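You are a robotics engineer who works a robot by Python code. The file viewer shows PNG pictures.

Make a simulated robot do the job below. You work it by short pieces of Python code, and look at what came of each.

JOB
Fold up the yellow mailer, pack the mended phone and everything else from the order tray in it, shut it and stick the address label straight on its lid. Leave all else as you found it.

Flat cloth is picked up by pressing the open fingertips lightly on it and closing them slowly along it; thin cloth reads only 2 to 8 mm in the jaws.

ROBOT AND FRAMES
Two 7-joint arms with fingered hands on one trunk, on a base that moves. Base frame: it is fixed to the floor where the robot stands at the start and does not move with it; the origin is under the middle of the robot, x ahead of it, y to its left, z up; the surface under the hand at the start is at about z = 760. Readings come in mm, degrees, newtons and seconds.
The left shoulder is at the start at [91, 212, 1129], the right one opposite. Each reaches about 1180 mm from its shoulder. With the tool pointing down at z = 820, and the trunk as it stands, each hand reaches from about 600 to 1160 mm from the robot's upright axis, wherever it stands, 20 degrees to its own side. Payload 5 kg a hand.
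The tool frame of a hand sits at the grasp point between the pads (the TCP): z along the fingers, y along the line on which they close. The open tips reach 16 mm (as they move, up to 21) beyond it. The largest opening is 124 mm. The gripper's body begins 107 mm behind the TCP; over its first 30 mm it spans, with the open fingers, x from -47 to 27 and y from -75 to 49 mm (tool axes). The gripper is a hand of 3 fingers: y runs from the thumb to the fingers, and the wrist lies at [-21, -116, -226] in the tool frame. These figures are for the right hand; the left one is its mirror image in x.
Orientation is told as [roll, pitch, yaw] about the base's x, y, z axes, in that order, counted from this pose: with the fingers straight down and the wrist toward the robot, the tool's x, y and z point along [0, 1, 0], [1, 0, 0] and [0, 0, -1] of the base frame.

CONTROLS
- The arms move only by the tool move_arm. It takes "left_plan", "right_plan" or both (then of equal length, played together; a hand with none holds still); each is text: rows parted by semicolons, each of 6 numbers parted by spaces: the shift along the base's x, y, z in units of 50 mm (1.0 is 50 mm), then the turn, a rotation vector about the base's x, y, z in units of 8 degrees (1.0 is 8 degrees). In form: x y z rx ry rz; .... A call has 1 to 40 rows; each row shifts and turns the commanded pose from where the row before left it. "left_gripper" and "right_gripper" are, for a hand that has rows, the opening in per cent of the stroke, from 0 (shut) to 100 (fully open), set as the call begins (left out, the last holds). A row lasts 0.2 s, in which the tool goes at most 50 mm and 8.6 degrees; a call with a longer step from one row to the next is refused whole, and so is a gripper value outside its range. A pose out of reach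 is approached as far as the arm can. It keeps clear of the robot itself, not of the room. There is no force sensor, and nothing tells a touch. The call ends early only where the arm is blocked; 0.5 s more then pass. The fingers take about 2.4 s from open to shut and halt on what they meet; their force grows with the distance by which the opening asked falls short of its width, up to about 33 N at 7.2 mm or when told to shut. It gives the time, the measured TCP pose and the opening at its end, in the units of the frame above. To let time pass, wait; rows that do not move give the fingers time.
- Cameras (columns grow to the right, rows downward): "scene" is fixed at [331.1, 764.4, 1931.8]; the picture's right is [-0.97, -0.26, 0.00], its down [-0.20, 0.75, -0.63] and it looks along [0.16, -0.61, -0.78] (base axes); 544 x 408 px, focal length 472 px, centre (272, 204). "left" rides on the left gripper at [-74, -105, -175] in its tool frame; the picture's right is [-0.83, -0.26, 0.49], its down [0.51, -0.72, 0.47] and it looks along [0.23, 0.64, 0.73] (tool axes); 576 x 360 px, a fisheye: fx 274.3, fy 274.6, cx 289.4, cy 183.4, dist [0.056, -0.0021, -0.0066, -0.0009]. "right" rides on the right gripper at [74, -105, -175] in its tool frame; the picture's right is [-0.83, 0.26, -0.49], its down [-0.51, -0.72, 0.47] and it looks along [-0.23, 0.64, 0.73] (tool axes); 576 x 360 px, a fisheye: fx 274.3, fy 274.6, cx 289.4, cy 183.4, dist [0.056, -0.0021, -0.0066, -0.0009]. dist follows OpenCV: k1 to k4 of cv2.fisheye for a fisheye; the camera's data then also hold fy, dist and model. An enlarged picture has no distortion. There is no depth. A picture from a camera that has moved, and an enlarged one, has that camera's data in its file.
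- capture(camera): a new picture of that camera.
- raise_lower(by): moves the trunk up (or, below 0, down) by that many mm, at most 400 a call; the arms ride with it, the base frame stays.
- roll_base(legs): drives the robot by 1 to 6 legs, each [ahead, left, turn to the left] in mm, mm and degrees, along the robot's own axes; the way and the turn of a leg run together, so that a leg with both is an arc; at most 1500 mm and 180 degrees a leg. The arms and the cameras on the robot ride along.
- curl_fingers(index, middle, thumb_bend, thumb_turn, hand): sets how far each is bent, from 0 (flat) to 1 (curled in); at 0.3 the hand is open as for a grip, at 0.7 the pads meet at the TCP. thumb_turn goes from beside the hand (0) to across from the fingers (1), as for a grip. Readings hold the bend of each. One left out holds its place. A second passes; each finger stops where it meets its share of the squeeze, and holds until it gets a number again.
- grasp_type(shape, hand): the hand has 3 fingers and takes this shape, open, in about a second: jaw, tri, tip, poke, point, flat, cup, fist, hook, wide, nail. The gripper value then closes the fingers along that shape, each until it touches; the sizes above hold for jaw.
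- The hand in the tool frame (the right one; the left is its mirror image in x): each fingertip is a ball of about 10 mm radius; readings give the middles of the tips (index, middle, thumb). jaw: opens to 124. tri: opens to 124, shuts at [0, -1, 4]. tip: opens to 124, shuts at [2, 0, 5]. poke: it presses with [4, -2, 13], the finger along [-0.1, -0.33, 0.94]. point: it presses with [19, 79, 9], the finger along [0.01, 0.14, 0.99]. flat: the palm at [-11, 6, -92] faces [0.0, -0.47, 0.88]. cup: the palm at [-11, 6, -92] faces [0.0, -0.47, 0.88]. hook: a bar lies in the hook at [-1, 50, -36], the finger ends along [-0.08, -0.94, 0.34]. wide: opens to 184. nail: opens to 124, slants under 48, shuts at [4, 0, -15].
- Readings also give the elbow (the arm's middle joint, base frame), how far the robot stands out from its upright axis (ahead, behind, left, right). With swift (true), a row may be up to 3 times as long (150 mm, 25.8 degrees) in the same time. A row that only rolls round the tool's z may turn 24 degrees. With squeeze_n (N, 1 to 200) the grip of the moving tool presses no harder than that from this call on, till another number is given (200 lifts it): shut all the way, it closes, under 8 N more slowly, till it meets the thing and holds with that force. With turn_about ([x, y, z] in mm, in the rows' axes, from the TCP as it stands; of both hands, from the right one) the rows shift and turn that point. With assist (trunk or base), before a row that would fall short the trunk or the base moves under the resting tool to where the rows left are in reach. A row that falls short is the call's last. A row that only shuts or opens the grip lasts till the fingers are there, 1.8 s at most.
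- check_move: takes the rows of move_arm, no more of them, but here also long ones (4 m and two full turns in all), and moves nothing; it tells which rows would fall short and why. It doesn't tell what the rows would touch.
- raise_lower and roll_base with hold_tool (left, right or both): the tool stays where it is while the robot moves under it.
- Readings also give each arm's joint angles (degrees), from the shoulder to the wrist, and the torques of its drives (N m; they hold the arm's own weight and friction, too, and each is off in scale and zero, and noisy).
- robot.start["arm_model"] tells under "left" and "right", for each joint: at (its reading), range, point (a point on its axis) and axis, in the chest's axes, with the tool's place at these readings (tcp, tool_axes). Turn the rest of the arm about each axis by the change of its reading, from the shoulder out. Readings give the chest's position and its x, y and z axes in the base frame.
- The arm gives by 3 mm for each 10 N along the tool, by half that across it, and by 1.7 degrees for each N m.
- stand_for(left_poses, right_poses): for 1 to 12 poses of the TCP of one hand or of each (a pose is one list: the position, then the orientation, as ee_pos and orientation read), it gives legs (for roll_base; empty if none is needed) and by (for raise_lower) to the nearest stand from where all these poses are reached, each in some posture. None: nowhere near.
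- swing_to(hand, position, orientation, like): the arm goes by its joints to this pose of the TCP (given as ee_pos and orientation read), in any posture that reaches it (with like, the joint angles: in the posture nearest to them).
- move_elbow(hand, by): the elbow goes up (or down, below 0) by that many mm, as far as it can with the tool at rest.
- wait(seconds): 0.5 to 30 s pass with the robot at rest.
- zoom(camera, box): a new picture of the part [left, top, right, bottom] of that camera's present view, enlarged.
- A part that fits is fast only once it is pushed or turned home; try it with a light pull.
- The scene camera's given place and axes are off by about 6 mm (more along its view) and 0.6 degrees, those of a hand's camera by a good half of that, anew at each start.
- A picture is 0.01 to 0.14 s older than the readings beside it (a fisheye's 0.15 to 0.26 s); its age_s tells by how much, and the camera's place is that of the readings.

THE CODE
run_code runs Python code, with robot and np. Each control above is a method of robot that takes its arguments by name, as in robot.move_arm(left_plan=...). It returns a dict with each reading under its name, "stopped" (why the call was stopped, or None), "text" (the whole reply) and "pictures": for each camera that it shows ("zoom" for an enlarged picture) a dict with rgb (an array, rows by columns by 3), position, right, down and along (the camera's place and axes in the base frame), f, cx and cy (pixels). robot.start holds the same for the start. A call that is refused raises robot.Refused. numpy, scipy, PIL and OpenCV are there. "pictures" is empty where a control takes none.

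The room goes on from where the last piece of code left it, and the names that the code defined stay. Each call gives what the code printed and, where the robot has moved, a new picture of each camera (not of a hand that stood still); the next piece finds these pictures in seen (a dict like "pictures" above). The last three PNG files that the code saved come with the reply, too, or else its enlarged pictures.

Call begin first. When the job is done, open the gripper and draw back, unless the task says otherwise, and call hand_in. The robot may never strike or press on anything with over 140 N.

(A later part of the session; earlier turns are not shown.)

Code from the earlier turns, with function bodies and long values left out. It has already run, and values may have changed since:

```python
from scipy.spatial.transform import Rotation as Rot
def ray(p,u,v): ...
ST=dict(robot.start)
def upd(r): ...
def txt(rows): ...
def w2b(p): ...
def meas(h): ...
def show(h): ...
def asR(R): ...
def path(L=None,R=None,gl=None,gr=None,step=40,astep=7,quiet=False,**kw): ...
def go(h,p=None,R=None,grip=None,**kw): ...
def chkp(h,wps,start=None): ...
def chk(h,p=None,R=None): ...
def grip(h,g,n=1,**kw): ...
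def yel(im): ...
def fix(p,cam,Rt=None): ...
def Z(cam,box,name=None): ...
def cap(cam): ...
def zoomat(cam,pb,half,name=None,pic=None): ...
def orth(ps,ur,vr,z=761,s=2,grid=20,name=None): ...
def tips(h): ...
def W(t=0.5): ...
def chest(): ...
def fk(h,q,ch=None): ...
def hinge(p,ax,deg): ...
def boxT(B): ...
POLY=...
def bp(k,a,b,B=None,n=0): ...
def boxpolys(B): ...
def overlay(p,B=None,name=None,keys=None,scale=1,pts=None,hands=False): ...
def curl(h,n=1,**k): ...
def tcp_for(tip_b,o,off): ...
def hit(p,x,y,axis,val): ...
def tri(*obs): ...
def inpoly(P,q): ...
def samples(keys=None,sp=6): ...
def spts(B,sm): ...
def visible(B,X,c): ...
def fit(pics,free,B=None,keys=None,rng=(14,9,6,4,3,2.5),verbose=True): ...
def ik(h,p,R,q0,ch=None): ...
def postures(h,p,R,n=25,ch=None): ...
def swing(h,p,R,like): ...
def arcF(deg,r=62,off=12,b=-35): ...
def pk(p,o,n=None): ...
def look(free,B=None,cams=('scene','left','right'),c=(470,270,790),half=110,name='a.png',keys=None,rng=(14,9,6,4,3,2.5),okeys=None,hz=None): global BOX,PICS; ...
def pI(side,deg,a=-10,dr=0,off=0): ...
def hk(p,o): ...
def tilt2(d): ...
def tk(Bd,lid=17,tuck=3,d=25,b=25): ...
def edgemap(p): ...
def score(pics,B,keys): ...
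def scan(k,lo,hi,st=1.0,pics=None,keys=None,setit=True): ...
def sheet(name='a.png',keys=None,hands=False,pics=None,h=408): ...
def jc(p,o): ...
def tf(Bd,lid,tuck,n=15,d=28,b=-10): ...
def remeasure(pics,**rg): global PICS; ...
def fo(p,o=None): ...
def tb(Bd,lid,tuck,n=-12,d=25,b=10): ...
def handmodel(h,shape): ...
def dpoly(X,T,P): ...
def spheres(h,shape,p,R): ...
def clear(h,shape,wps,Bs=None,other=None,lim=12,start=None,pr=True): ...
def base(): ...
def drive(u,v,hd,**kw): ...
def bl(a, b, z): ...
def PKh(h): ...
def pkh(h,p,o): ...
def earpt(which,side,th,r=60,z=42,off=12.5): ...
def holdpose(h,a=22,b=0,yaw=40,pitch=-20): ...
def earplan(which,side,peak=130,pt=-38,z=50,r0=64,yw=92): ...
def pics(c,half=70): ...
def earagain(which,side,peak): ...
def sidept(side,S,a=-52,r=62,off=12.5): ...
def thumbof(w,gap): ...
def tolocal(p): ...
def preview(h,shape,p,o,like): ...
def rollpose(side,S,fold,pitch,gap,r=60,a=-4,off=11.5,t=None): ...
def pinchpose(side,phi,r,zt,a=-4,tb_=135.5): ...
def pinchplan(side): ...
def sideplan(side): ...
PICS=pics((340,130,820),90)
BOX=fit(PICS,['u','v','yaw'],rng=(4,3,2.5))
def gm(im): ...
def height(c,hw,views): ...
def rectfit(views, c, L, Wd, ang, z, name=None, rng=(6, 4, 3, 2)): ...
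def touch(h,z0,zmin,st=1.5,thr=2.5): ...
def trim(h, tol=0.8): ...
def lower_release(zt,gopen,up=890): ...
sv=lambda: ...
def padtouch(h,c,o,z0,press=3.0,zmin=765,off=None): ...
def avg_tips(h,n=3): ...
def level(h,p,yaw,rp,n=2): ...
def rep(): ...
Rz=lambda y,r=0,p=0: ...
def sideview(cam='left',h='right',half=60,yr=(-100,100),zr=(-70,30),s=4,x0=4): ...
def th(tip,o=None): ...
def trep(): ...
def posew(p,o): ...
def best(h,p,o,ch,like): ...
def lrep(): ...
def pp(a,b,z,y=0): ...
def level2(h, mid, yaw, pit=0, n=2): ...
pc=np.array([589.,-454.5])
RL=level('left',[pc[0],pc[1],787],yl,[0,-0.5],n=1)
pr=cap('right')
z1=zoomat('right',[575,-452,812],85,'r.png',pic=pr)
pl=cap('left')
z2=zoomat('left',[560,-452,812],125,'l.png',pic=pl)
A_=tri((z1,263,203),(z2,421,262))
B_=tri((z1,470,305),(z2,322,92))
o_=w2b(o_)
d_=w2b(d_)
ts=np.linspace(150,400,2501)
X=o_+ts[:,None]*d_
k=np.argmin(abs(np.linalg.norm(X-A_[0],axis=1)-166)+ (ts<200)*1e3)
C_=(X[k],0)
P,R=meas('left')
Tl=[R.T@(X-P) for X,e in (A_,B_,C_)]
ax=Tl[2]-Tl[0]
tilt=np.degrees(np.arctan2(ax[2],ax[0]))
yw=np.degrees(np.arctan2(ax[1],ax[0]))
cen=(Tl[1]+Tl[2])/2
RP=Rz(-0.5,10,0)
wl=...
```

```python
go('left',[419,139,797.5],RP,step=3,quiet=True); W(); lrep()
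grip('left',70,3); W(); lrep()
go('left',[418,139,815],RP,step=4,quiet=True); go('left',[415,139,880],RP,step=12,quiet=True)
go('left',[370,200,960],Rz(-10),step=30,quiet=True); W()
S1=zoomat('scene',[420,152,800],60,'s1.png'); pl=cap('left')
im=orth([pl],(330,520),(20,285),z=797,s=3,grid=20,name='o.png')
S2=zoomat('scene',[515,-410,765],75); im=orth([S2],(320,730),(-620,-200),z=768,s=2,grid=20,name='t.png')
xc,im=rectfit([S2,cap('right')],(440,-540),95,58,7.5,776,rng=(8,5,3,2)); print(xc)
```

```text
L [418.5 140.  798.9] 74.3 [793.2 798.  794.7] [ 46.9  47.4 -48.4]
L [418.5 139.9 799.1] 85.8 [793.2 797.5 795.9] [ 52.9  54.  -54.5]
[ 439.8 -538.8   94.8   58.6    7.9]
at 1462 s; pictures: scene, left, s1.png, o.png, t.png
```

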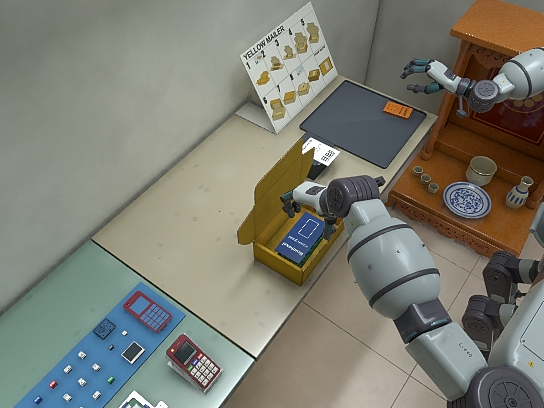

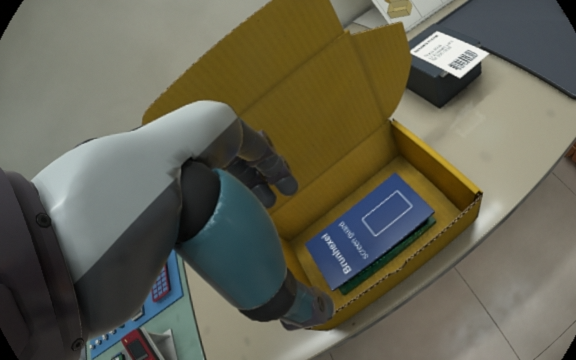

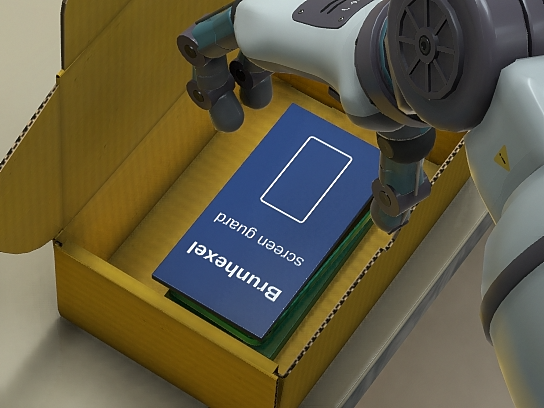

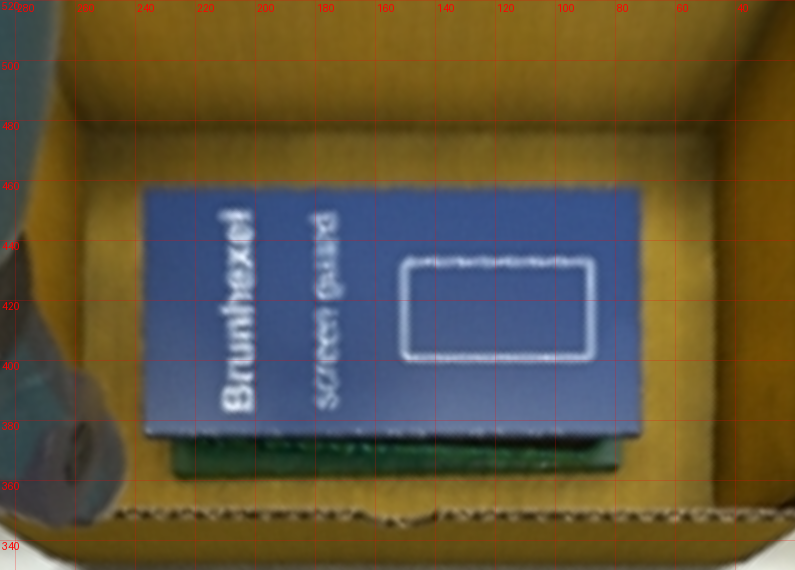

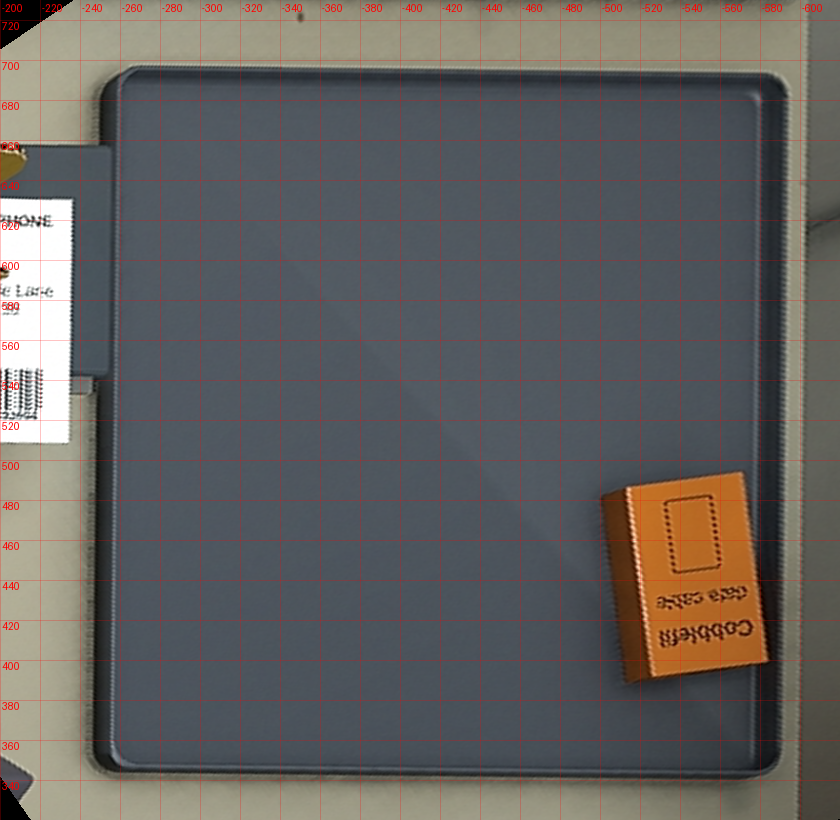

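```python
pc=xc[:2]; yr=xc[4]
print(chk('left',[330,400,1000],Rz(-10))); go('left',[330,400,1000],Rz(-10),step=35,quiet=True)
wr=[([pc[0],pc[1],880],Rz(yr)),([pc[0],pc[1],800],Rz(yr))]
wc=[([pc[0],pc[1],850],Rz(yr)),([400,-300,880],Rz(45)),([390,-60,890],Rz(85)),([400,100,890],Rz(89.5)),([418,155,880],Rz(89.5)),([418,155,816],Rz(89.5))]
print(chkp('right',wr+wc)); clear('right',78,wr+wc,other=(70,),lim=40)
path(R=wr,gr=90,step=25,quiet=True); trim('right')
go('right',[pc[0],pc[1],780.5],Rz(yr),step=4); W(); print(tips('right'))
grip('right',0,3,squeeze_n=12); W(1); print(ST['right_finger_gap'],tips('right'))
go('right',[pc[0],pc[1]+3,805],Rz(yr),step=4); W(1); print(ST['right_finger_gap'],tips('right'))
S1=zoomat('scene',[pc[0],pc[1],790],40,'s1.png')
```

```text
every row is in reach
every row is in reach
clear right {'tray': (-5.3, 'mtip', 1), 'table': (24.7, 'mtip', 1), 'SR': (33.2, 'mtip', 5), 'tR': (33.0, 'mtip', 5), 'eFR': (36.3, 'itip', 5), 'IR': (33.0, 'mtip', 5), 'tuck': (9.3, 'wrist', 7), 'lid': (26.9, 'wrist', 7), 'tL': (36.0, 'm2', 7), 'IL': (35.9, 'm2', 7), 'wR': (31.0, 'wrist', 7), 'floor': (38.5, 'mtip', 7), 'eBL': (39.7, 'm2', 7)}
right uvz [ 438.9 -540.5  779.5] ori [-0.3 -0.3  8.1] err [-1.  -1.6 -1. ] gap 110.9 q [107.  71. -85. 119.  51. -56.  51.] elb [  13. -880. 1066.]
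[[ 503.1 -524.4  774.9]
 [ 505.6 -546.8  774.4]
 [ 373.4 -549.4  775.8]]
89.1 [[ 493.7 -524.6  776. ]
 [ 496.6 -547.3  774.7]
 [ 385.6 -548.3  775.8]]
right uvz [ 440.1 -538.3  803. ] ori [-0.2 -0.2  8.1] err [ 0.3 -2.4 -2. ] gap 89.2 q [108.  72. -83. 120.  53. -58.  50.] elb [  11. -882. 1071.]
89.2 [[ 495.  -522.4  799.4]
 [ 498.2 -544.5  798.5]
 [ 387.5 -545.9  799.1]]
at 1476 s; pictures: scene, right, left, s1.png
```

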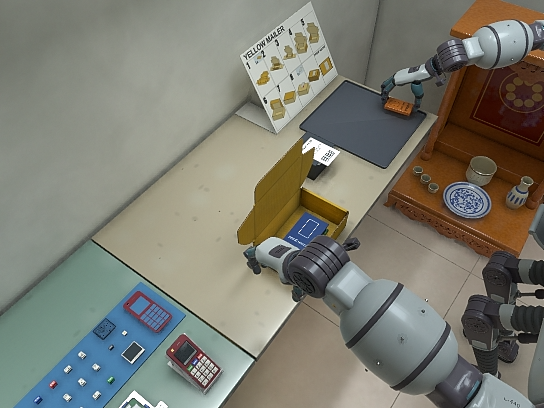

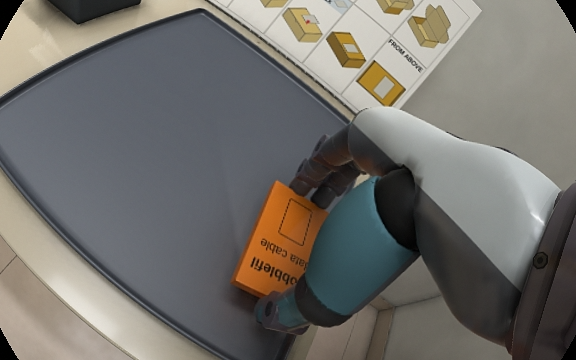

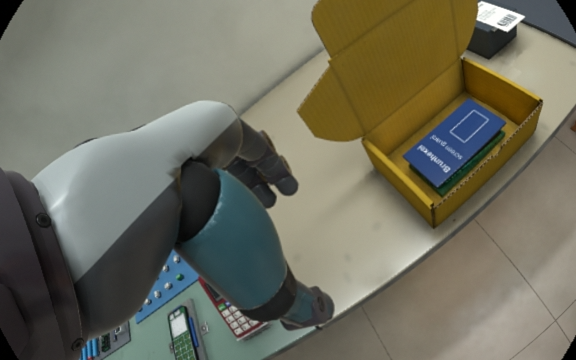

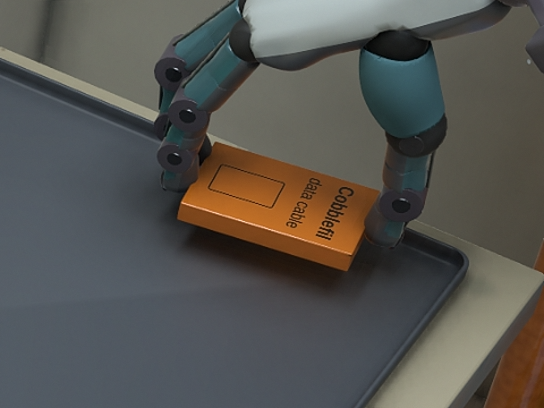

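```python
wc=[([pc[0],pc[1]+10,850],Rz(yr)),([400,-300,880],Rz(45)),([385,-60,885],Rz(78)),([395,100,885],Rz(82)),([412,155,870],Rz(82)),([416,155,830],Rz(82))]
print(chkp('right',wc)); clear('right',78,wc+[([416,155,814],Rz(82))],other=(70,),lim=30)
path(R=wc,step=22,astep=5,quiet=True); trim('right'); show('right')
go('right',[416,155,814.5],Rz(82),step=3); W(); show('right')
grip('right',84,3); W()
go('right',[414,155,850],Rz(82),step=6,quiet=True); go('right',[395,140,890],Rz(80),step=15,quiet=True); W()
S1=zoomat('scene',[420,152,800],60,'s1.png')
```

```text
every row is in reach
clear right {'tray': (8.7, 'mtip', 0), 'SR': (28.0, 'mtip', 3), 'tR': (28.0, 'mtip', 3), 'IR': (28.3, 'mtip', 3), 'tuck': (26.7, 'wrist', 5)}
right uvz [415.4 155.8 827.6] ori [-0.1 -0.3 82.2] err [-0.6  0.8 -2.4] gap 89.2 q [113.  -2. -85.  77.  81. -55.  -4.] elb [ 298. -390. 1043.]
right uvz [415.5 155.7 814.1] ori [-0.1 -0.4 82.2] err [-0.5  0.7 -0.4] gap 89.2 q [113.  -2. -87.  77.  81. -54.  -4.] elb [ 296. -389. 1038.]
right uvz [415.3 155.6 814.1] ori [-0.2 -0.5 82.2] err [-0.7  0.6 -0.4] gap 89.2 q [113.  -2. -87.  77.  81. -54.  -4.] elb [ 296. -389. 1038.]
at 1494 s; pictures: scene, right, s1.png
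```

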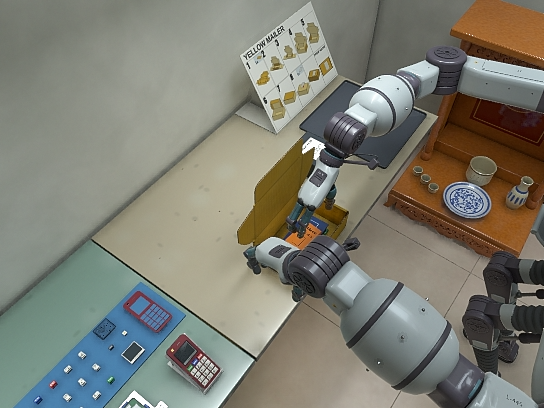

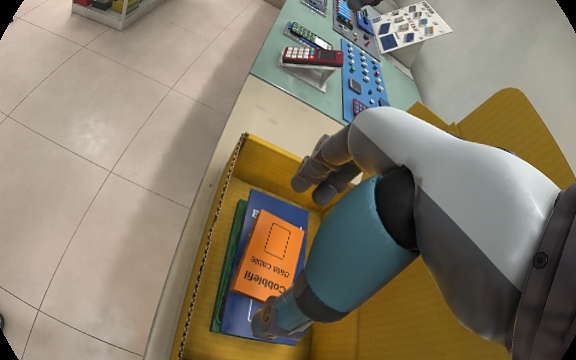

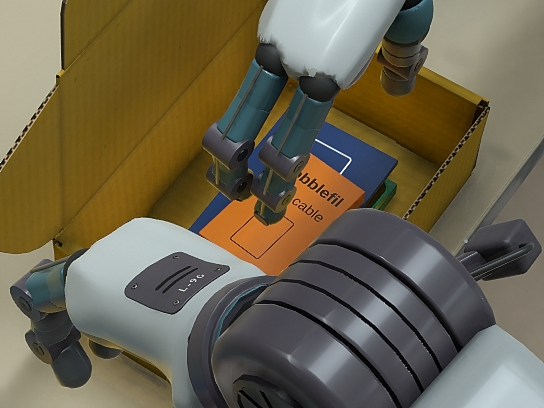

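```python
wr=[([380,-60,920],Rz(60)),([440,-400,900],Rz(10,0,-10))]
print(chkp('right',wr)); path(R=wr,step=35,quiet=True)
upd(robot.grasp_type(shape='point',hand='right'))
wps=[pp(520,-420,830),pp(520,-420,784),pp(520,-420,768),pp(505,-412,768)]
print(chkp('right',wps))
path(R=wps[:2],step=20,quiet=True); trim('right'); path(R=wps[2:3],step=3,quiet=True); W(); print(tips('right')[0])
path(R=wps[3:],step=3,quiet=True); W(); print(tips('right')[0])
path(R=[pp(505,-412,800),pp(480,-520,920)],step=15,quiet=True)
upd(robot.grasp_type(shape='jaw',hand='right'))
S2=zoomat('scene',[515,-410,765],75); im=orth([S2],(310,730),(-620,-200),z=768,s=2,grid=20,name='t.png')
```

```text
every row is in reach
every row is in reach
[ 521.7 -420.3  769.7]
[ 506.7 -414.6  772.7]
at 1512 s; pictures: scene, right, t.png
```

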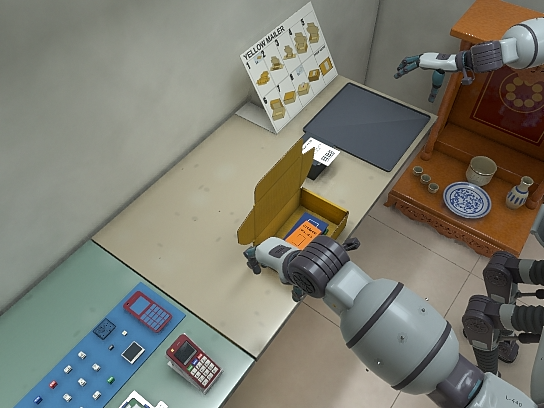

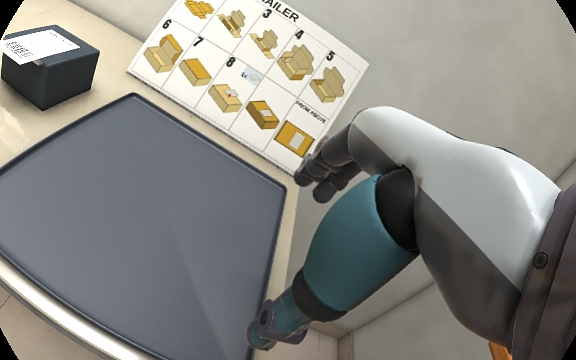

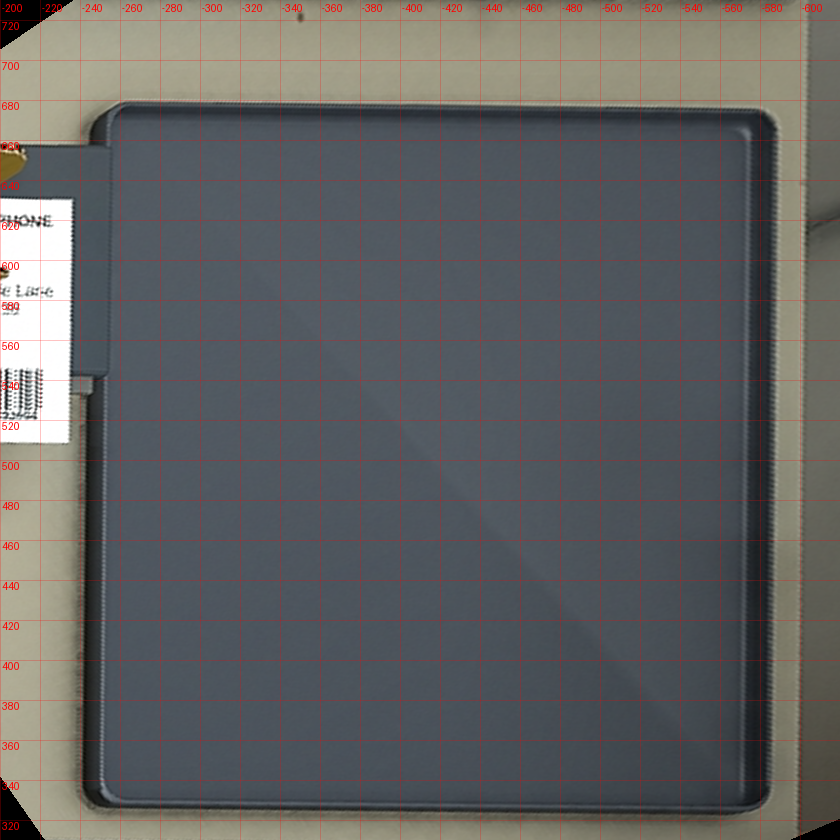

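```python
path(L=[([310,150,1060],Rz(-10))],R=[([400,-560,1000],Rz(10))],gl=30,gr=30,step=35,quiet=True)
drive(-330,150,0)
print(POLY)
Z('scene',[235,0,345,130],'card.png')
```

```text
base [-329.9  161.2    0. ]
left uvz [ 239.1  540.7 1062. ] ori [ -0.3  -0.2 -10.1] err [0. 0. 0.] gap 35.9 q [123.  88. -65. 130.  86. -76.  34.] elb [-194.  849. 1145.]
right uvz [ 332.  -170.9 1000. ] ori [ 0.  -0.1 10. ] err [0. 0. 0.] gap 35.9 q [124.  77. -76. 124.  74. -72.  39.] elb [ -95. -508. 1134.]
{'floor': [(-78, -123), (78, -123), (78, 123), (-78, 123)], 'F': [(-78, -120.7), (-78, 120.7), (-157.5, 120.7), (-157.5, -120.7)], 'B': [(78, -120.7), (78, 120.7), (158, 120.7), (158, -120.7)], 'lid': [(158, -111.5), (158, 111.5), (312.5, 111.5), (312.5, -111.5)], 'tuck': [(312.5, -108), (312.5, 108), (365, 108), (379, 102), (385, 88), (385, -88), (379, -102), (365, -108)], 'eFL': [(-83, 120.7), (-83, 192), (-87, 195.7), (-140, 195.7), (-152.5, 171), (-155.5, 120.7)], 'eBL': [(83, 120.7), (83, 192), (87, 195.7), (140, 195.7), (152.5, 171), (155.5, 120.7)], 'SL': [(-81, 123), (81, 123), (81, 202.5), (-81, 202.5)], 'tL': [(-77, 202.5), (77, 202.5), (77, 208.5), (-77, 208.5)], 'IL': [(-77, 208.5), (77, 208.5), (73.5, 285.5), (-73.5, 285.5)], 'wL': [(160, 111.5), (162, 124), (176, 147), (204, 169), (226, 182), (281.5, 182), (306, 111.5)], 'eFR': [(-83, -120.7), (-83, -192), (-87, -195.7), (-140, -195.7), (-152.5, -171), (-155.5, -120.7)], 'eBR': [(83, -120.7), (83, -192), (87, -195.7), (140, -195.7), (152.5, -171), (155.5, -120.7)], 'SR': [(-81, -123), (81, -123), (81, -202.5), (-81, -202.5)], 'tR': [(-77, -202.5), (77, -202.5), (77, -208.5), (-77, -208.5)], 'IR': [(-77, -208.5), (77, -208.5), (73.5, -285.5), (-73.5, -285.5)], 'wR': [(160, -111.5), (162, -124), (176, -147), (204, -169),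 (226, -182), (281.5, -182), (306, -111.5)]}
at 1519 s; pictures: scene, right, left, card.png
```

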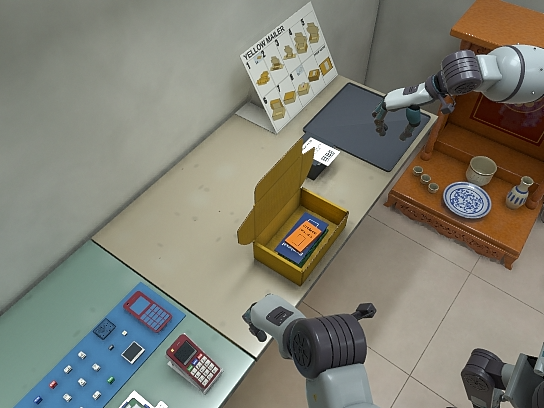

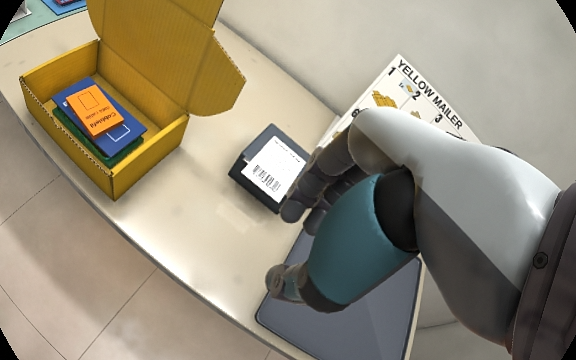

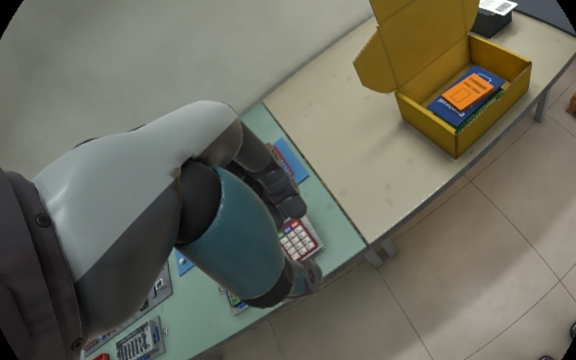

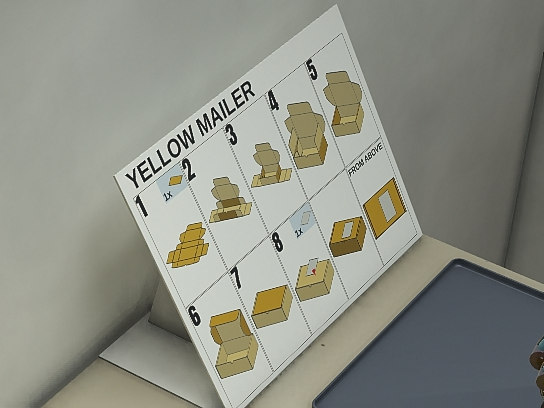

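```python
look(['u','v','yaw','lid','tuck','wL','wR','F','B'],c=(450,152,880),half=110,name='a.png',rng=(6,4,3,2.5))
SG={'left':1,'right':-1}
def wingpose(h,th_,psi,gam=25,r=52,x=97,B=None,out=0):
    B=dict(B or BOX); s=SG[h]; k='wL' if s>0 else 'wR'; B[k]=th_
    p=bp(k,158+x,s*(111.5+r),B)
    R=Rot.from_euler('z',B['yaw']+s*psi,degrees=True).as_matrix()@asR([-s*(90-gam),0,0])
    return (p-R[:,2]*(4.5+out),R)
seq=[(0,0),(5,10),(15,22),(30,35),(45,45),(60,53),(72,59),(82,64)]
for h in ('left','right'):
    q=np.array(ST[h+'_joint angles']); print(h,wingpose(h,0,0)[1][:,2])
    for t,ps in [(0,0),(45,45),(82,64)]:
        p,R=wingpose(h,t,ps); q,e=ik(h,p,R,q); print(t,p.round(),q.round(),round(e,1),fk(h,q)[2][3].round())
    wps=[wingpose(h,0,0,out=110),wingpose(h,0,0,out=40),wingpose(h,0,0)]+[wingpose(h,*a) for a in seq[1:]]
    print(chkp(h,wps)); clear(h,30,wps[:2],lim=50)
```

```text
fit {'u': 417.9, 'v': 152.6, 'yaw': -0.3, 'lid': 4.1, 'tuck': 2.4, 'wL': -0.7, 'wR': -1.2, 'F': 88.5, 'B': 86.4} n 2465 med 0.71
left [-0.  -0.9 -0.4]
0 [501. 320. 940.] [ 93.  58. -61.  98. 106. -28.  40.] 0.0 [  7. 762. 997.]
45 [461. 304. 939.] [ 69.  47. -39. 126.   9. -66. 127.] 0.0 [-21. 706. 861.]
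82 [446. 273. 939.] [ 71.  33. -45. 128. -11. -92. 133.] 0.0 [ 26. 615. 811.]
every row is in reach
clear left {'wL': (17.6, 'itip', 1)}
right [ 0.   0.9 -0.4]
0 [499. -15. 940.] [ 93.  60. -62.  98. 109. -27.  38.] 0.0 [  -1. -450. 1005.]
45 [460.   1. 939.] [ 73.  53. -46. 127.   9. -64. 134.] 0.0 [ -22. -416.  904.]
82 [444.  32. 939.] [ 75.  39. -50. 129.  -7. -93. 140.] 0.0 [  34. -331.  849.]
every row is in reach
clear right {'wR': (17.0, 'itip', 1)}
at 1519 s; pictures: scene, a.png
```

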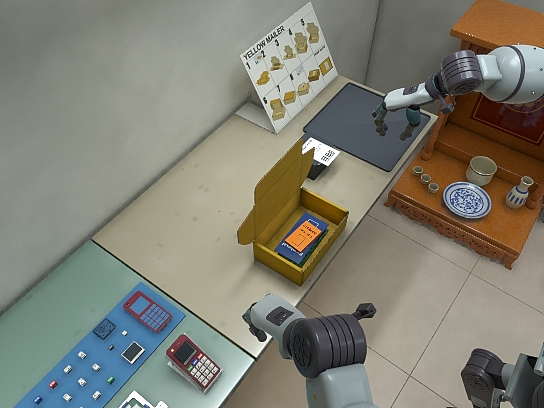

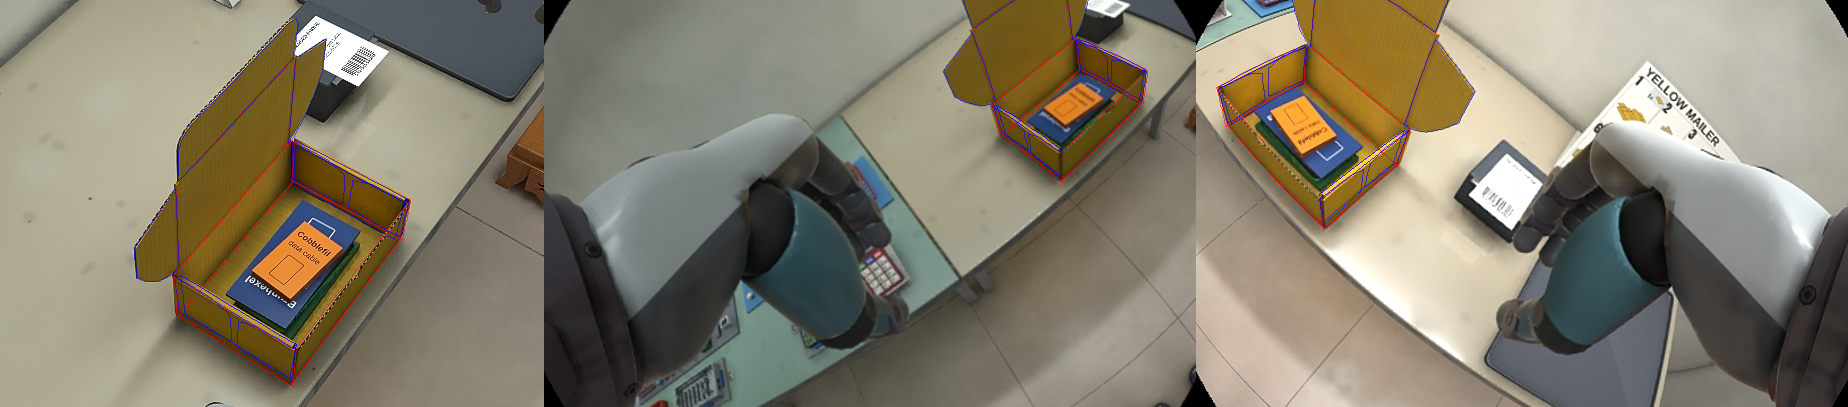

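```python
path(L=[wingpose('left',0,0,out=110),wingpose('left',0,0,out=45)],R=[wingpose('right',0,0,out=110),wingpose('right',0,0,out=45)],gl=28,gr=28,step=30)
look(['u','v','yaw','lid','tuck','wL','wR'],c=(470,152,920),half=110,name=None,rng=(4,3,2.5))
path(L=[wingpose('left',0,0)],R=[wingpose('right',0,0)],step=10,quiet=True); trim('left'); trim('right'); show('left'); show('right')
look([],c=(470,152,920),half=110,name=None); sheet('a.png',keys=['lid','tuck','wL','wR'],hands=True)
```

```text
left uvz [502.7 361.9 959. ] ori [-64.8  -0.3  -0.3] err [1.5 1.3 0.4] gap 34.4 q [100.  62. -70.  96. 121. -27.  30.] elb [  -4.  781. 1041.]
right uvz [500.  -56.9 957.9] ori [64.8 -0.1 -0.6] err [ 1.  -0.8 -0.7] gap 33.6 q [102.  64. -72.  97. 123. -26.  28.] elb [ -14. -464. 1049.]
fit {'u': 418.4, 'v': 153.2, 'yaw': -0.2, 'lid': 4.6, 'tuck': 1.2, 'wL': -1.8, 'wR': -1.1} n 2067 med 0.58
left uvz [499.8 320.9 938.2] ori [-65.   -0.1  -0.5] err [-0.6  0.5 -1.3] gap 34.4 q [102.  60. -75.  98. 116. -22.  35.] elb [  13.  771. 1038.]
right uvz [497.9 -15.2 938.6] ori [64.6 -0.1 -0.5] err [-1.1 -0.4 -0.9] gap 33.6 q [104.  62. -76.  99. 118. -22.  34.] elb [   1. -456. 1048.]
at 1526 s; pictures: scene, right, left, a.png
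```

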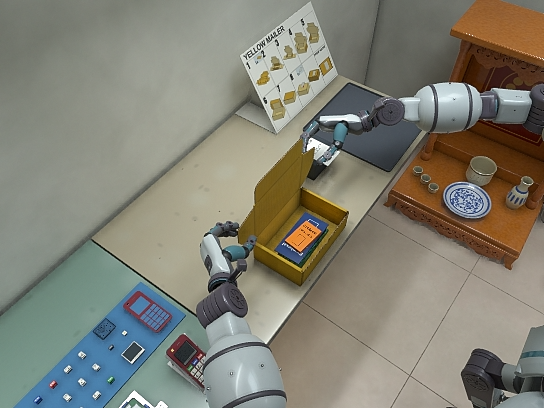

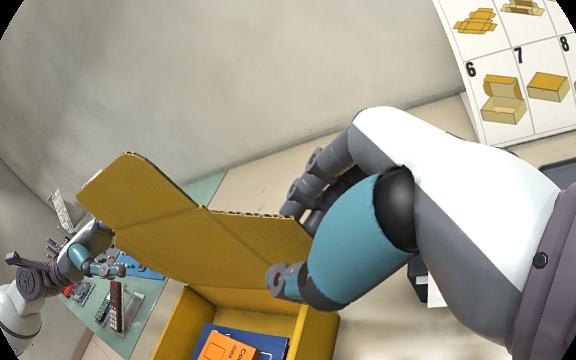

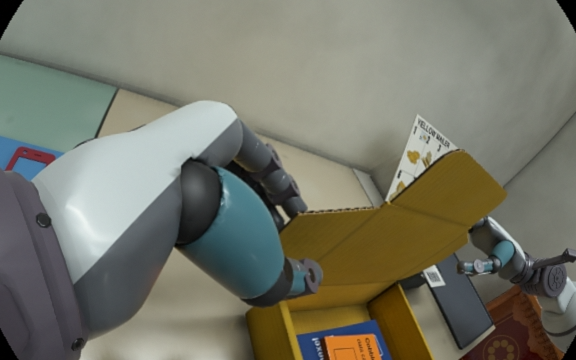

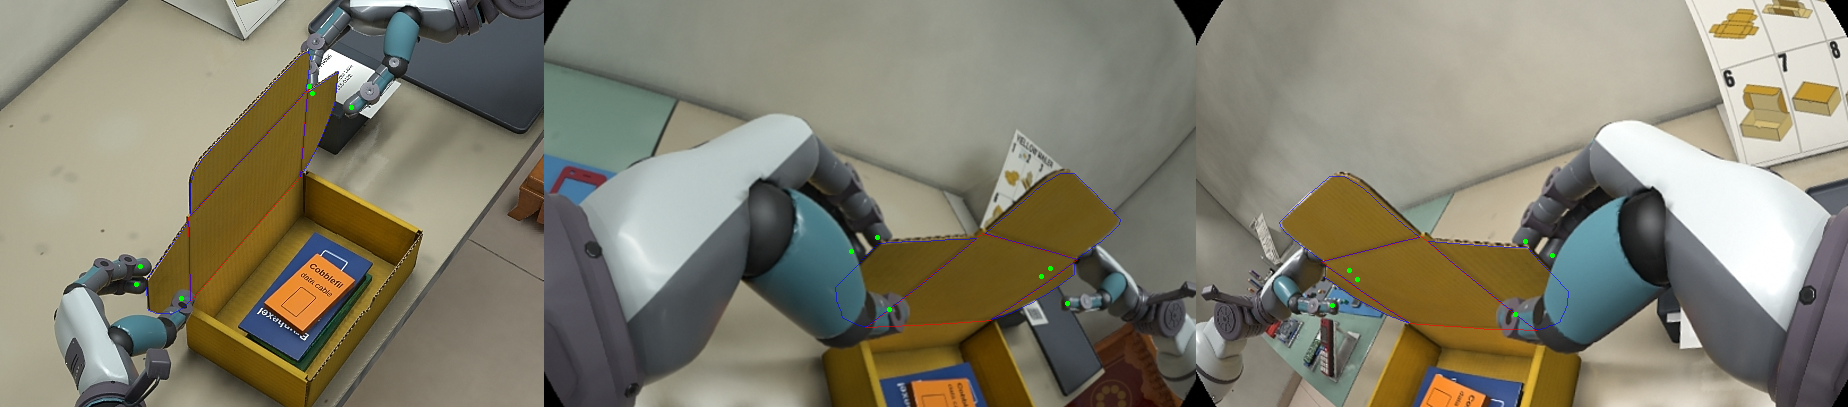

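```python
B0=dict(BOX)
upd(robot.move_arm(left_plan=txt([np.zeros(6)]*2),right_plan=txt([np.zeros(6)]*2),left_gripper=0,right_gripper=0,squeeze_n=12)); W(1)
print(ST['left_finger_gap'],ST['right_finger_gap'])
def wpath(sq,**k): path(L=[wingpose('left',*a,B=B0)+(2,) for a in sq],R=[wingpose('right',*a,B=B0)+(2,) for a in sq],step=8,astep=4,**k)
wpath(seq[1:5]); W()
look(['u','v','yaw','lid','tuck','wL','wR'],B=dict(B0,wL=45,wR=45),c=(470,152,920),half=110,name=None,rng=(10,6,4,3)); sheet('a.png',keys=['lid','tuck','wL','wR','F'],hands=True)
```

```text
0.0 0.2
left uvz [462.1 308.  939.8] ori [-65.4  -0.3  44.7] err [1.3 3.9 0.9] gap 0.0 q [ 85.  56. -60. 126.   8. -63. 143.] elb [ -3. 751. 954.]
right uvz [460.8   0.7 940.7] ori [ 65.1  -0.4 -45.4] err [ 1.3 -1.1  1.8] gap 0.2 q [ 87.  58. -62. 127.   8. -63. 145.] elb [  -7. -441.  973.]
fit {'u': 409.2, 'v': 149.9, 'yaw': 0.8, 'lid': 3.2, 'tuck': 0.2, 'wL': 35.4, 'wR': 46.9} n 1309 med 0.41
at 1531 s; pictures: scene, right, left, a.png
```

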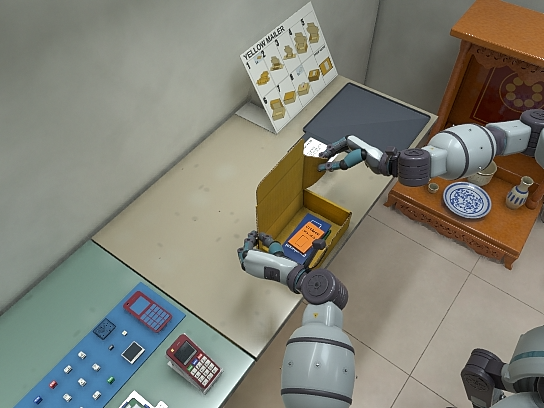

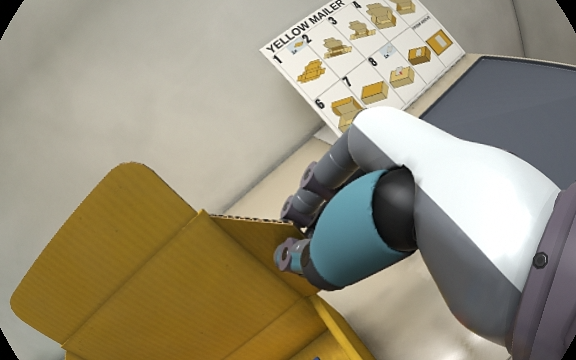

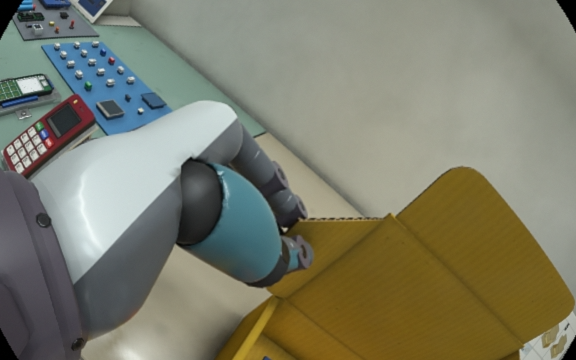

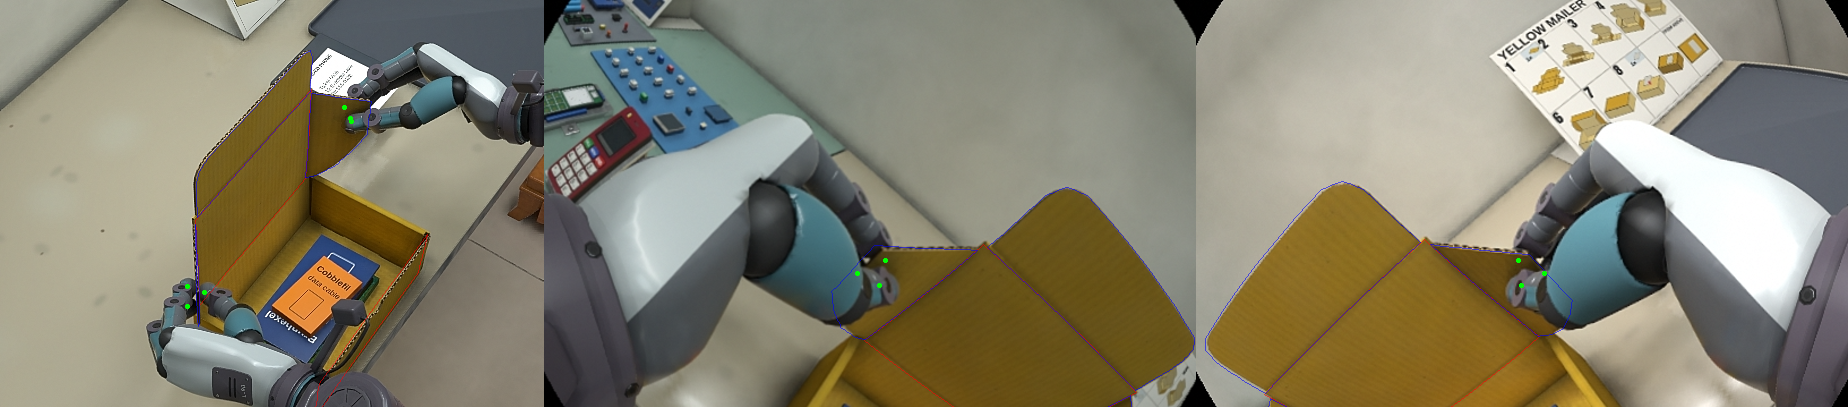

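```python
B0=dict(B0,u=B0['u']+3)
path(L=[wingpose('left',a+4,b+2,B=B0)+(3,) for a,b in seq[5:]],R=[wingpose('right',a,b,B=B0)+(3,) for a,b in seq[5:]],step=8,astep=4); W()
look(['u','v','yaw','lid','tuck','wL','wR'],B=dict(BOX,wL=80,wR=82,u=415),c=(470,152,920),half=110,name=None,rng=(10,6,4,3)); sheet('a.png',keys=['lid','tuck','wL','wR','F'],hands=True)
```

```text
left uvz [448.  270.2 940. ] ori [-65.3   0.1  66.2] err [0.4 0.4 1.4] gap 0.0 q [ 86.  40. -63. 127.  -5. -97. 150.] elb [ 73. 661. 903.]
right uvz [446.7  29.7 940.5] ori [ 65.5   0.1 -64.6] err [-0.3 -2.8  1.9] gap 0.2 q [ 87.  45. -64. 128.  -2. -94. 152.] elb [  59. -366.  926.]
fit {'u': 412.3, 'v': 150.3, 'yaw': -1.0, 'lid': 1.3, 'tuck': 3.1, 'wL': 82.1, 'wR': 87.6} n 1327 med 0.78
at 1534 s; pictures: scene, right, left, a.png
```

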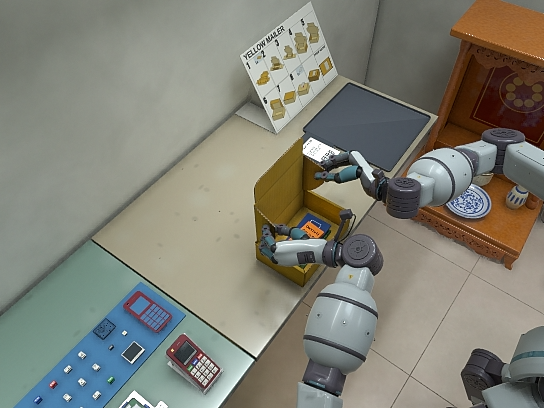

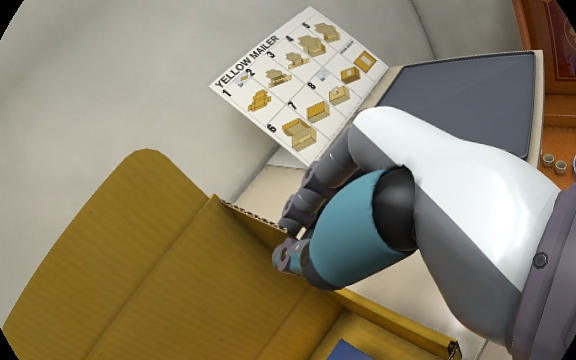

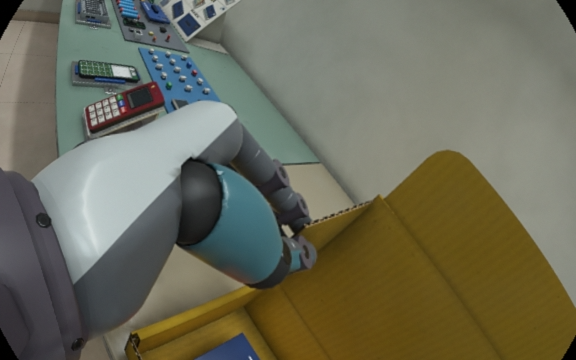

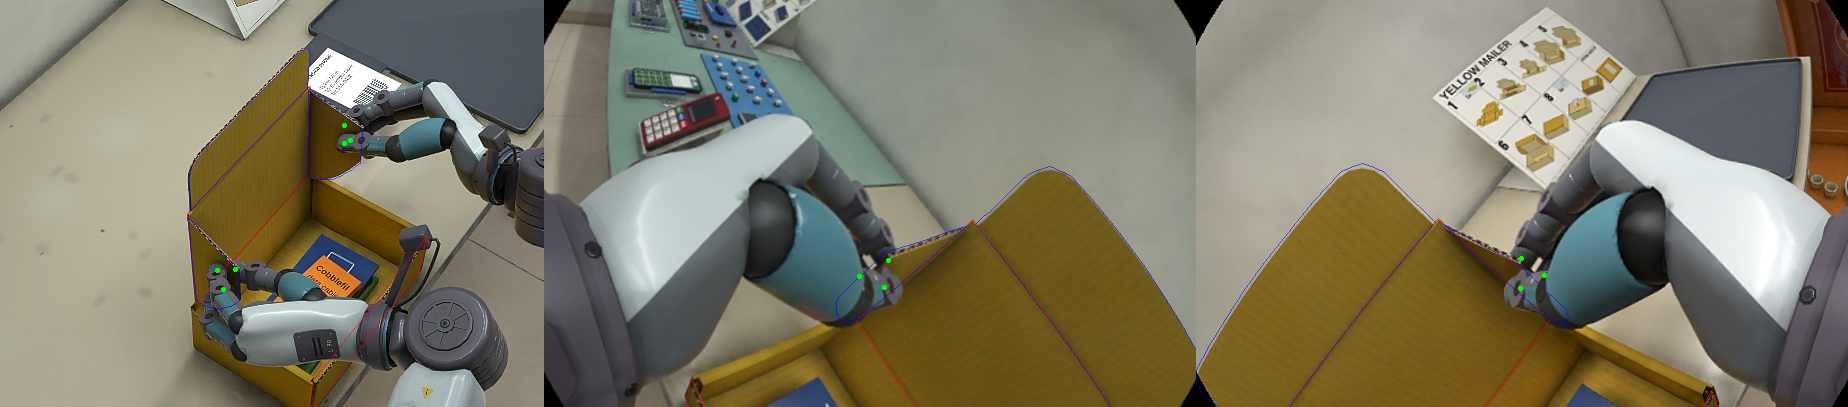

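```python
B1=dict(B0,u=B0['u']+22)
path(L=[wingpose('left',86,66,B=B1)],R=[wingpose('right',82,64,B=B1)],step=4,quiet=True); W()
look(['u','v','yaw','lid','tuck','wL','wR'],B=dict(BOX,u=BOX['u']+18),c=(490,152,920),half=110,name=None,rng=(12,8,6,4,3))
B1=dict(B0,u=B0['u']+17)
path(L=[wingpose('left',72,59,B=B1),wingpose('left',55,50,B=B1)],R=[wingpose('right',68,57,B=B1),wingpose('right',53,50,B=B1)],step=5,astep=3,quiet=True); W()
upd(robot.move_arm(left_plan=txt([np.zeros(6)]*3),right_plan=txt([np.zeros(6)]*3),left_gripper=25,right_gripper=25)); W()
path(L=[wingpose('left',55,50,B=B1,out=70)],R=[wingpose('right',53,50,B=B1,out=70)],step=12,quiet=True); W()
look(['u','v','yaw','lid','tuck','wL','wR'],B=dict(BOX,wL=50,wR=50),c=(480,152,920),half=110,name=None,rng=(12,8,6,4,3)); sheet('a.png',keys=['lid','tuck','wL','wR','F'],hands=True)
```

```text
fit {'u': 430.7, 'v': 152.6, 'yaw': -1.1, 'lid': 0.6, 'tuck': -0.4, 'wL': 81.6, 'wR': 86.5} n 1309 med 0.67
fit {'u': 429.6, 'v': 151.1, 'yaw': -0.2, 'lid': 2.6, 'tuck': 4.7, 'wL': 37.4, 'wR': 58.7} n 1357 med 0.84
at 1543 s; pictures: scene, right, left, a.png
```

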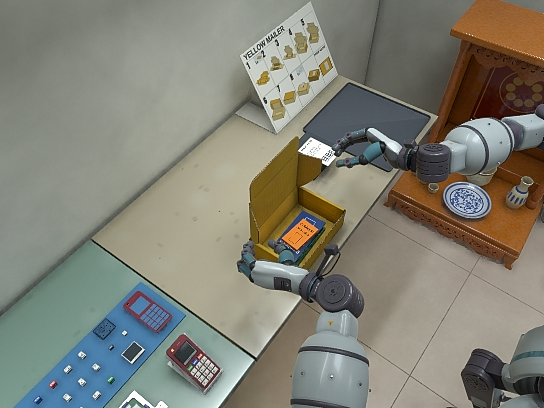

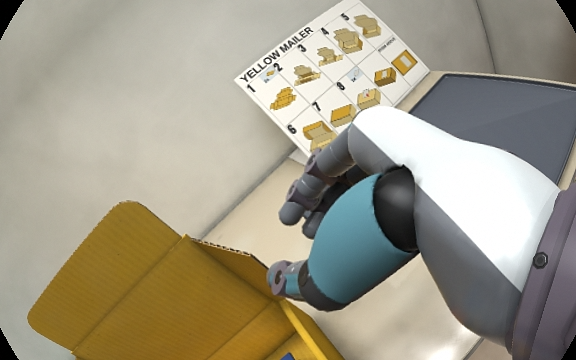

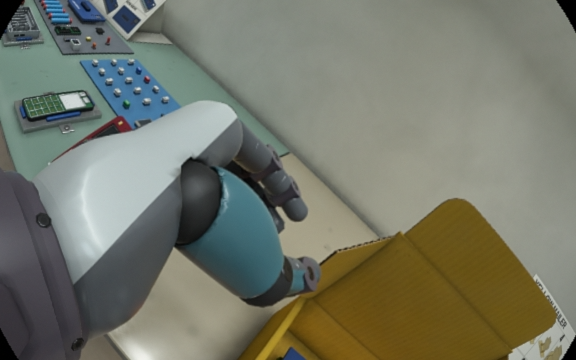

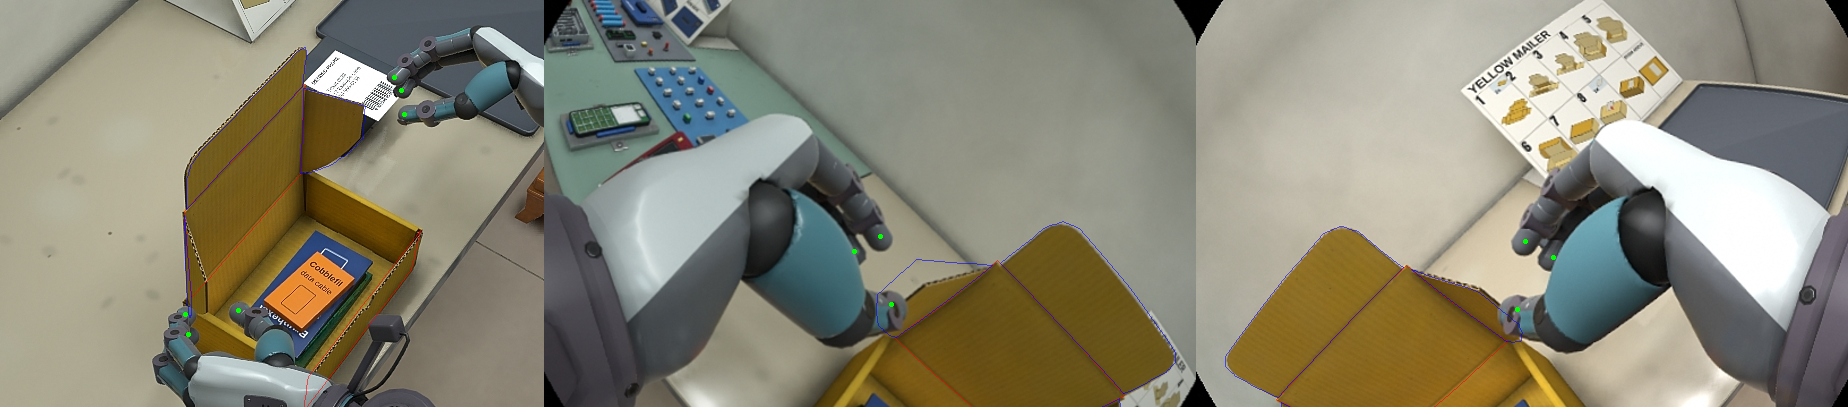

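```python
scan('wL',30,85); BOX=fit(PICS,['u','v','yaw','lid','tuck','wL','wR'],rng=(4,3,2.5))
def tuckpose(t,pit,s=52,b=0,B=None,out=0):
    B=dict(B or BOX,tuck=t); p=bp('tuck',312.5+s,b,B); R=Rz(B['yaw'],0,pit); return (p-R[:,2]*(4.5+out),R)
tseq=[(8,-12),(20,-27),(35,-40),(55,-55),(75,-68),(92,-79),(104,-86)]
wl=[([400,420,980],Rz(-20,-45,-10))]
print(chkp('left',wl)); clear('left',25,wl,other=(25,),lim=40)
wr=[([380,-60,1040],Rz(-25,35,0)),([420,60,1120],Rz(0)),tuckpose(BOX['tuck'],0,out=60),tuckpose(BOX['tuck'],0)]
print(chkp('right',wr+[tuckpose(*a) for a in tseq])); clear('right',25,wr[:3],other=(25,wl[0]),lim=40)
clear('right',1,[tuckpose(*a) for a in tseq],Bs=[dict(BOX,tuck=a[0]) for a in tseq],start=wr[-1],other=(25,wl[0]),lim=30)
q=np.array(ST['right_joint angles'])
for w in wr+[tuckpose(*a) for a in tseq]:
    q,e=ik('right',w[0],w[1],q); print(w[0].round(),q.round(),round(e,1),fk('right',q)[2][3].round())
```

```text
wL [(55.0, 12.8), (74.0, 10.4), (39.0, 10.2)]
fit {'u': 429.7, 'v': 151.0, 'yaw': -0.3, 'lid': 2.7, 'tuck': 4.3, 'wL': 56.2, 'wR': 58.8} n 1367 med 0.81
every row is in reach
clear left {}
every row is in reach
clear right {'tuck': (30.0, 'mtip', 2)}
clear right {'tuck': (-5.0, 'ttip', 0)}
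Traceback (most recent call last):
  File "code193", line 12, in <module>
    q,e=ik('right',w[0],w[1],q); print(w[0].round(),q.round(),round(e,1),fk('right',q)[2][3].round())
                                       ^^^^^^^^^^
AttributeError: 'list' object has no attribute 'round'. Did you mean: 'count'?
at 1543 s; pictures: scene
```

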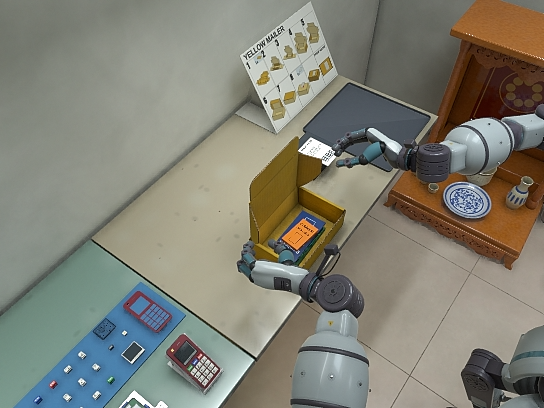

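```python
q=np.array(ST['right_joint angles'])
for w in wr+[tuckpose(*a) for a in tseq]:
    q,e=ik('right',np.array(w[0],float),w[1],q); print(np.round(w[0]),q.round(),round(e,1),fk('right',q)[2][3].round())
path(L=wl,R=wr[:3],step=30,quiet=True); path(R=wr[3:],step=12,quiet=True); trim('right'); show('right'); show('left')
look([],c=(480,152,960),half=110,name=None); sheet('a.png',keys=['lid','tuck','wL','wR','F'],hands=True)
```

```text
[ 380  -60 1040] [103.  68. -54. 128.  59. -73.  95.] 0.0 [ -37. -482. 1074.]
[ 420   60 1120] [127.  40. -66. 109.  66. -99.  62.] 0.0 [ 148. -333. 1161.]
[ 512.  151. 1112.] [131.  27. -74.  92.  63. -92.  61.] 0.0 [ 198. -238. 1190.]
[ 512.  151. 1052.] [127.  29. -76.  95.  60. -89.  63.] 0.0 [ 197. -248. 1159.]
[ 508.  151. 1051.] [126.  32. -77. 104.  48. -86.  69.] 0.0 [ 187. -271. 1148.]
[ 496.  151. 1048.] [123.  35. -80. 114.  30. -85.  78.] 0.0 [ 176. -292. 1127.]
[ 483.  151. 1042.] [120.  36. -84. 120.  12. -86.  84.] 0.0 [ 168. -303. 1103.]
[ 469.  151. 1028.] [116.  37. -90. 124. -10. -87.  90.] 0.0 [ 161. -309. 1070.]
[ 461.  151. 1011.] [112.  37. -96. 123. -31. -90.  96.] 0.0 [ 157. -306. 1040.]
[459. 151. 995.] [ 109.   35. -101.  119.  -46.  -92.  101.] 0.0 [ 156. -299. 1017.]
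[460. 151. 984.] [ 108.   34. -103.  115.  -55.  -94.  104.] 0.0 [ 158. -290. 1004.]
right uvz [ 512.3  150.3 1051.5] ori [-0.1 -0.2 -0.1] err [ 0.3 -0.3 -0. ] gap 31.1 q [124.  28. -73.  95.  58. -91.  62.] elb [ 198. -245. 1146.]
left uvz [400.4 420.4 981.2] ori [-44.9  -9.8 -19.8] err [0.4 0.4 1.2] gap 32.4 q [100.  72. -65. 104. 124. -42.   4.] elb [ -73.  818. 1073.]
at 1550 s; pictures: scene, right, left, a.png
```

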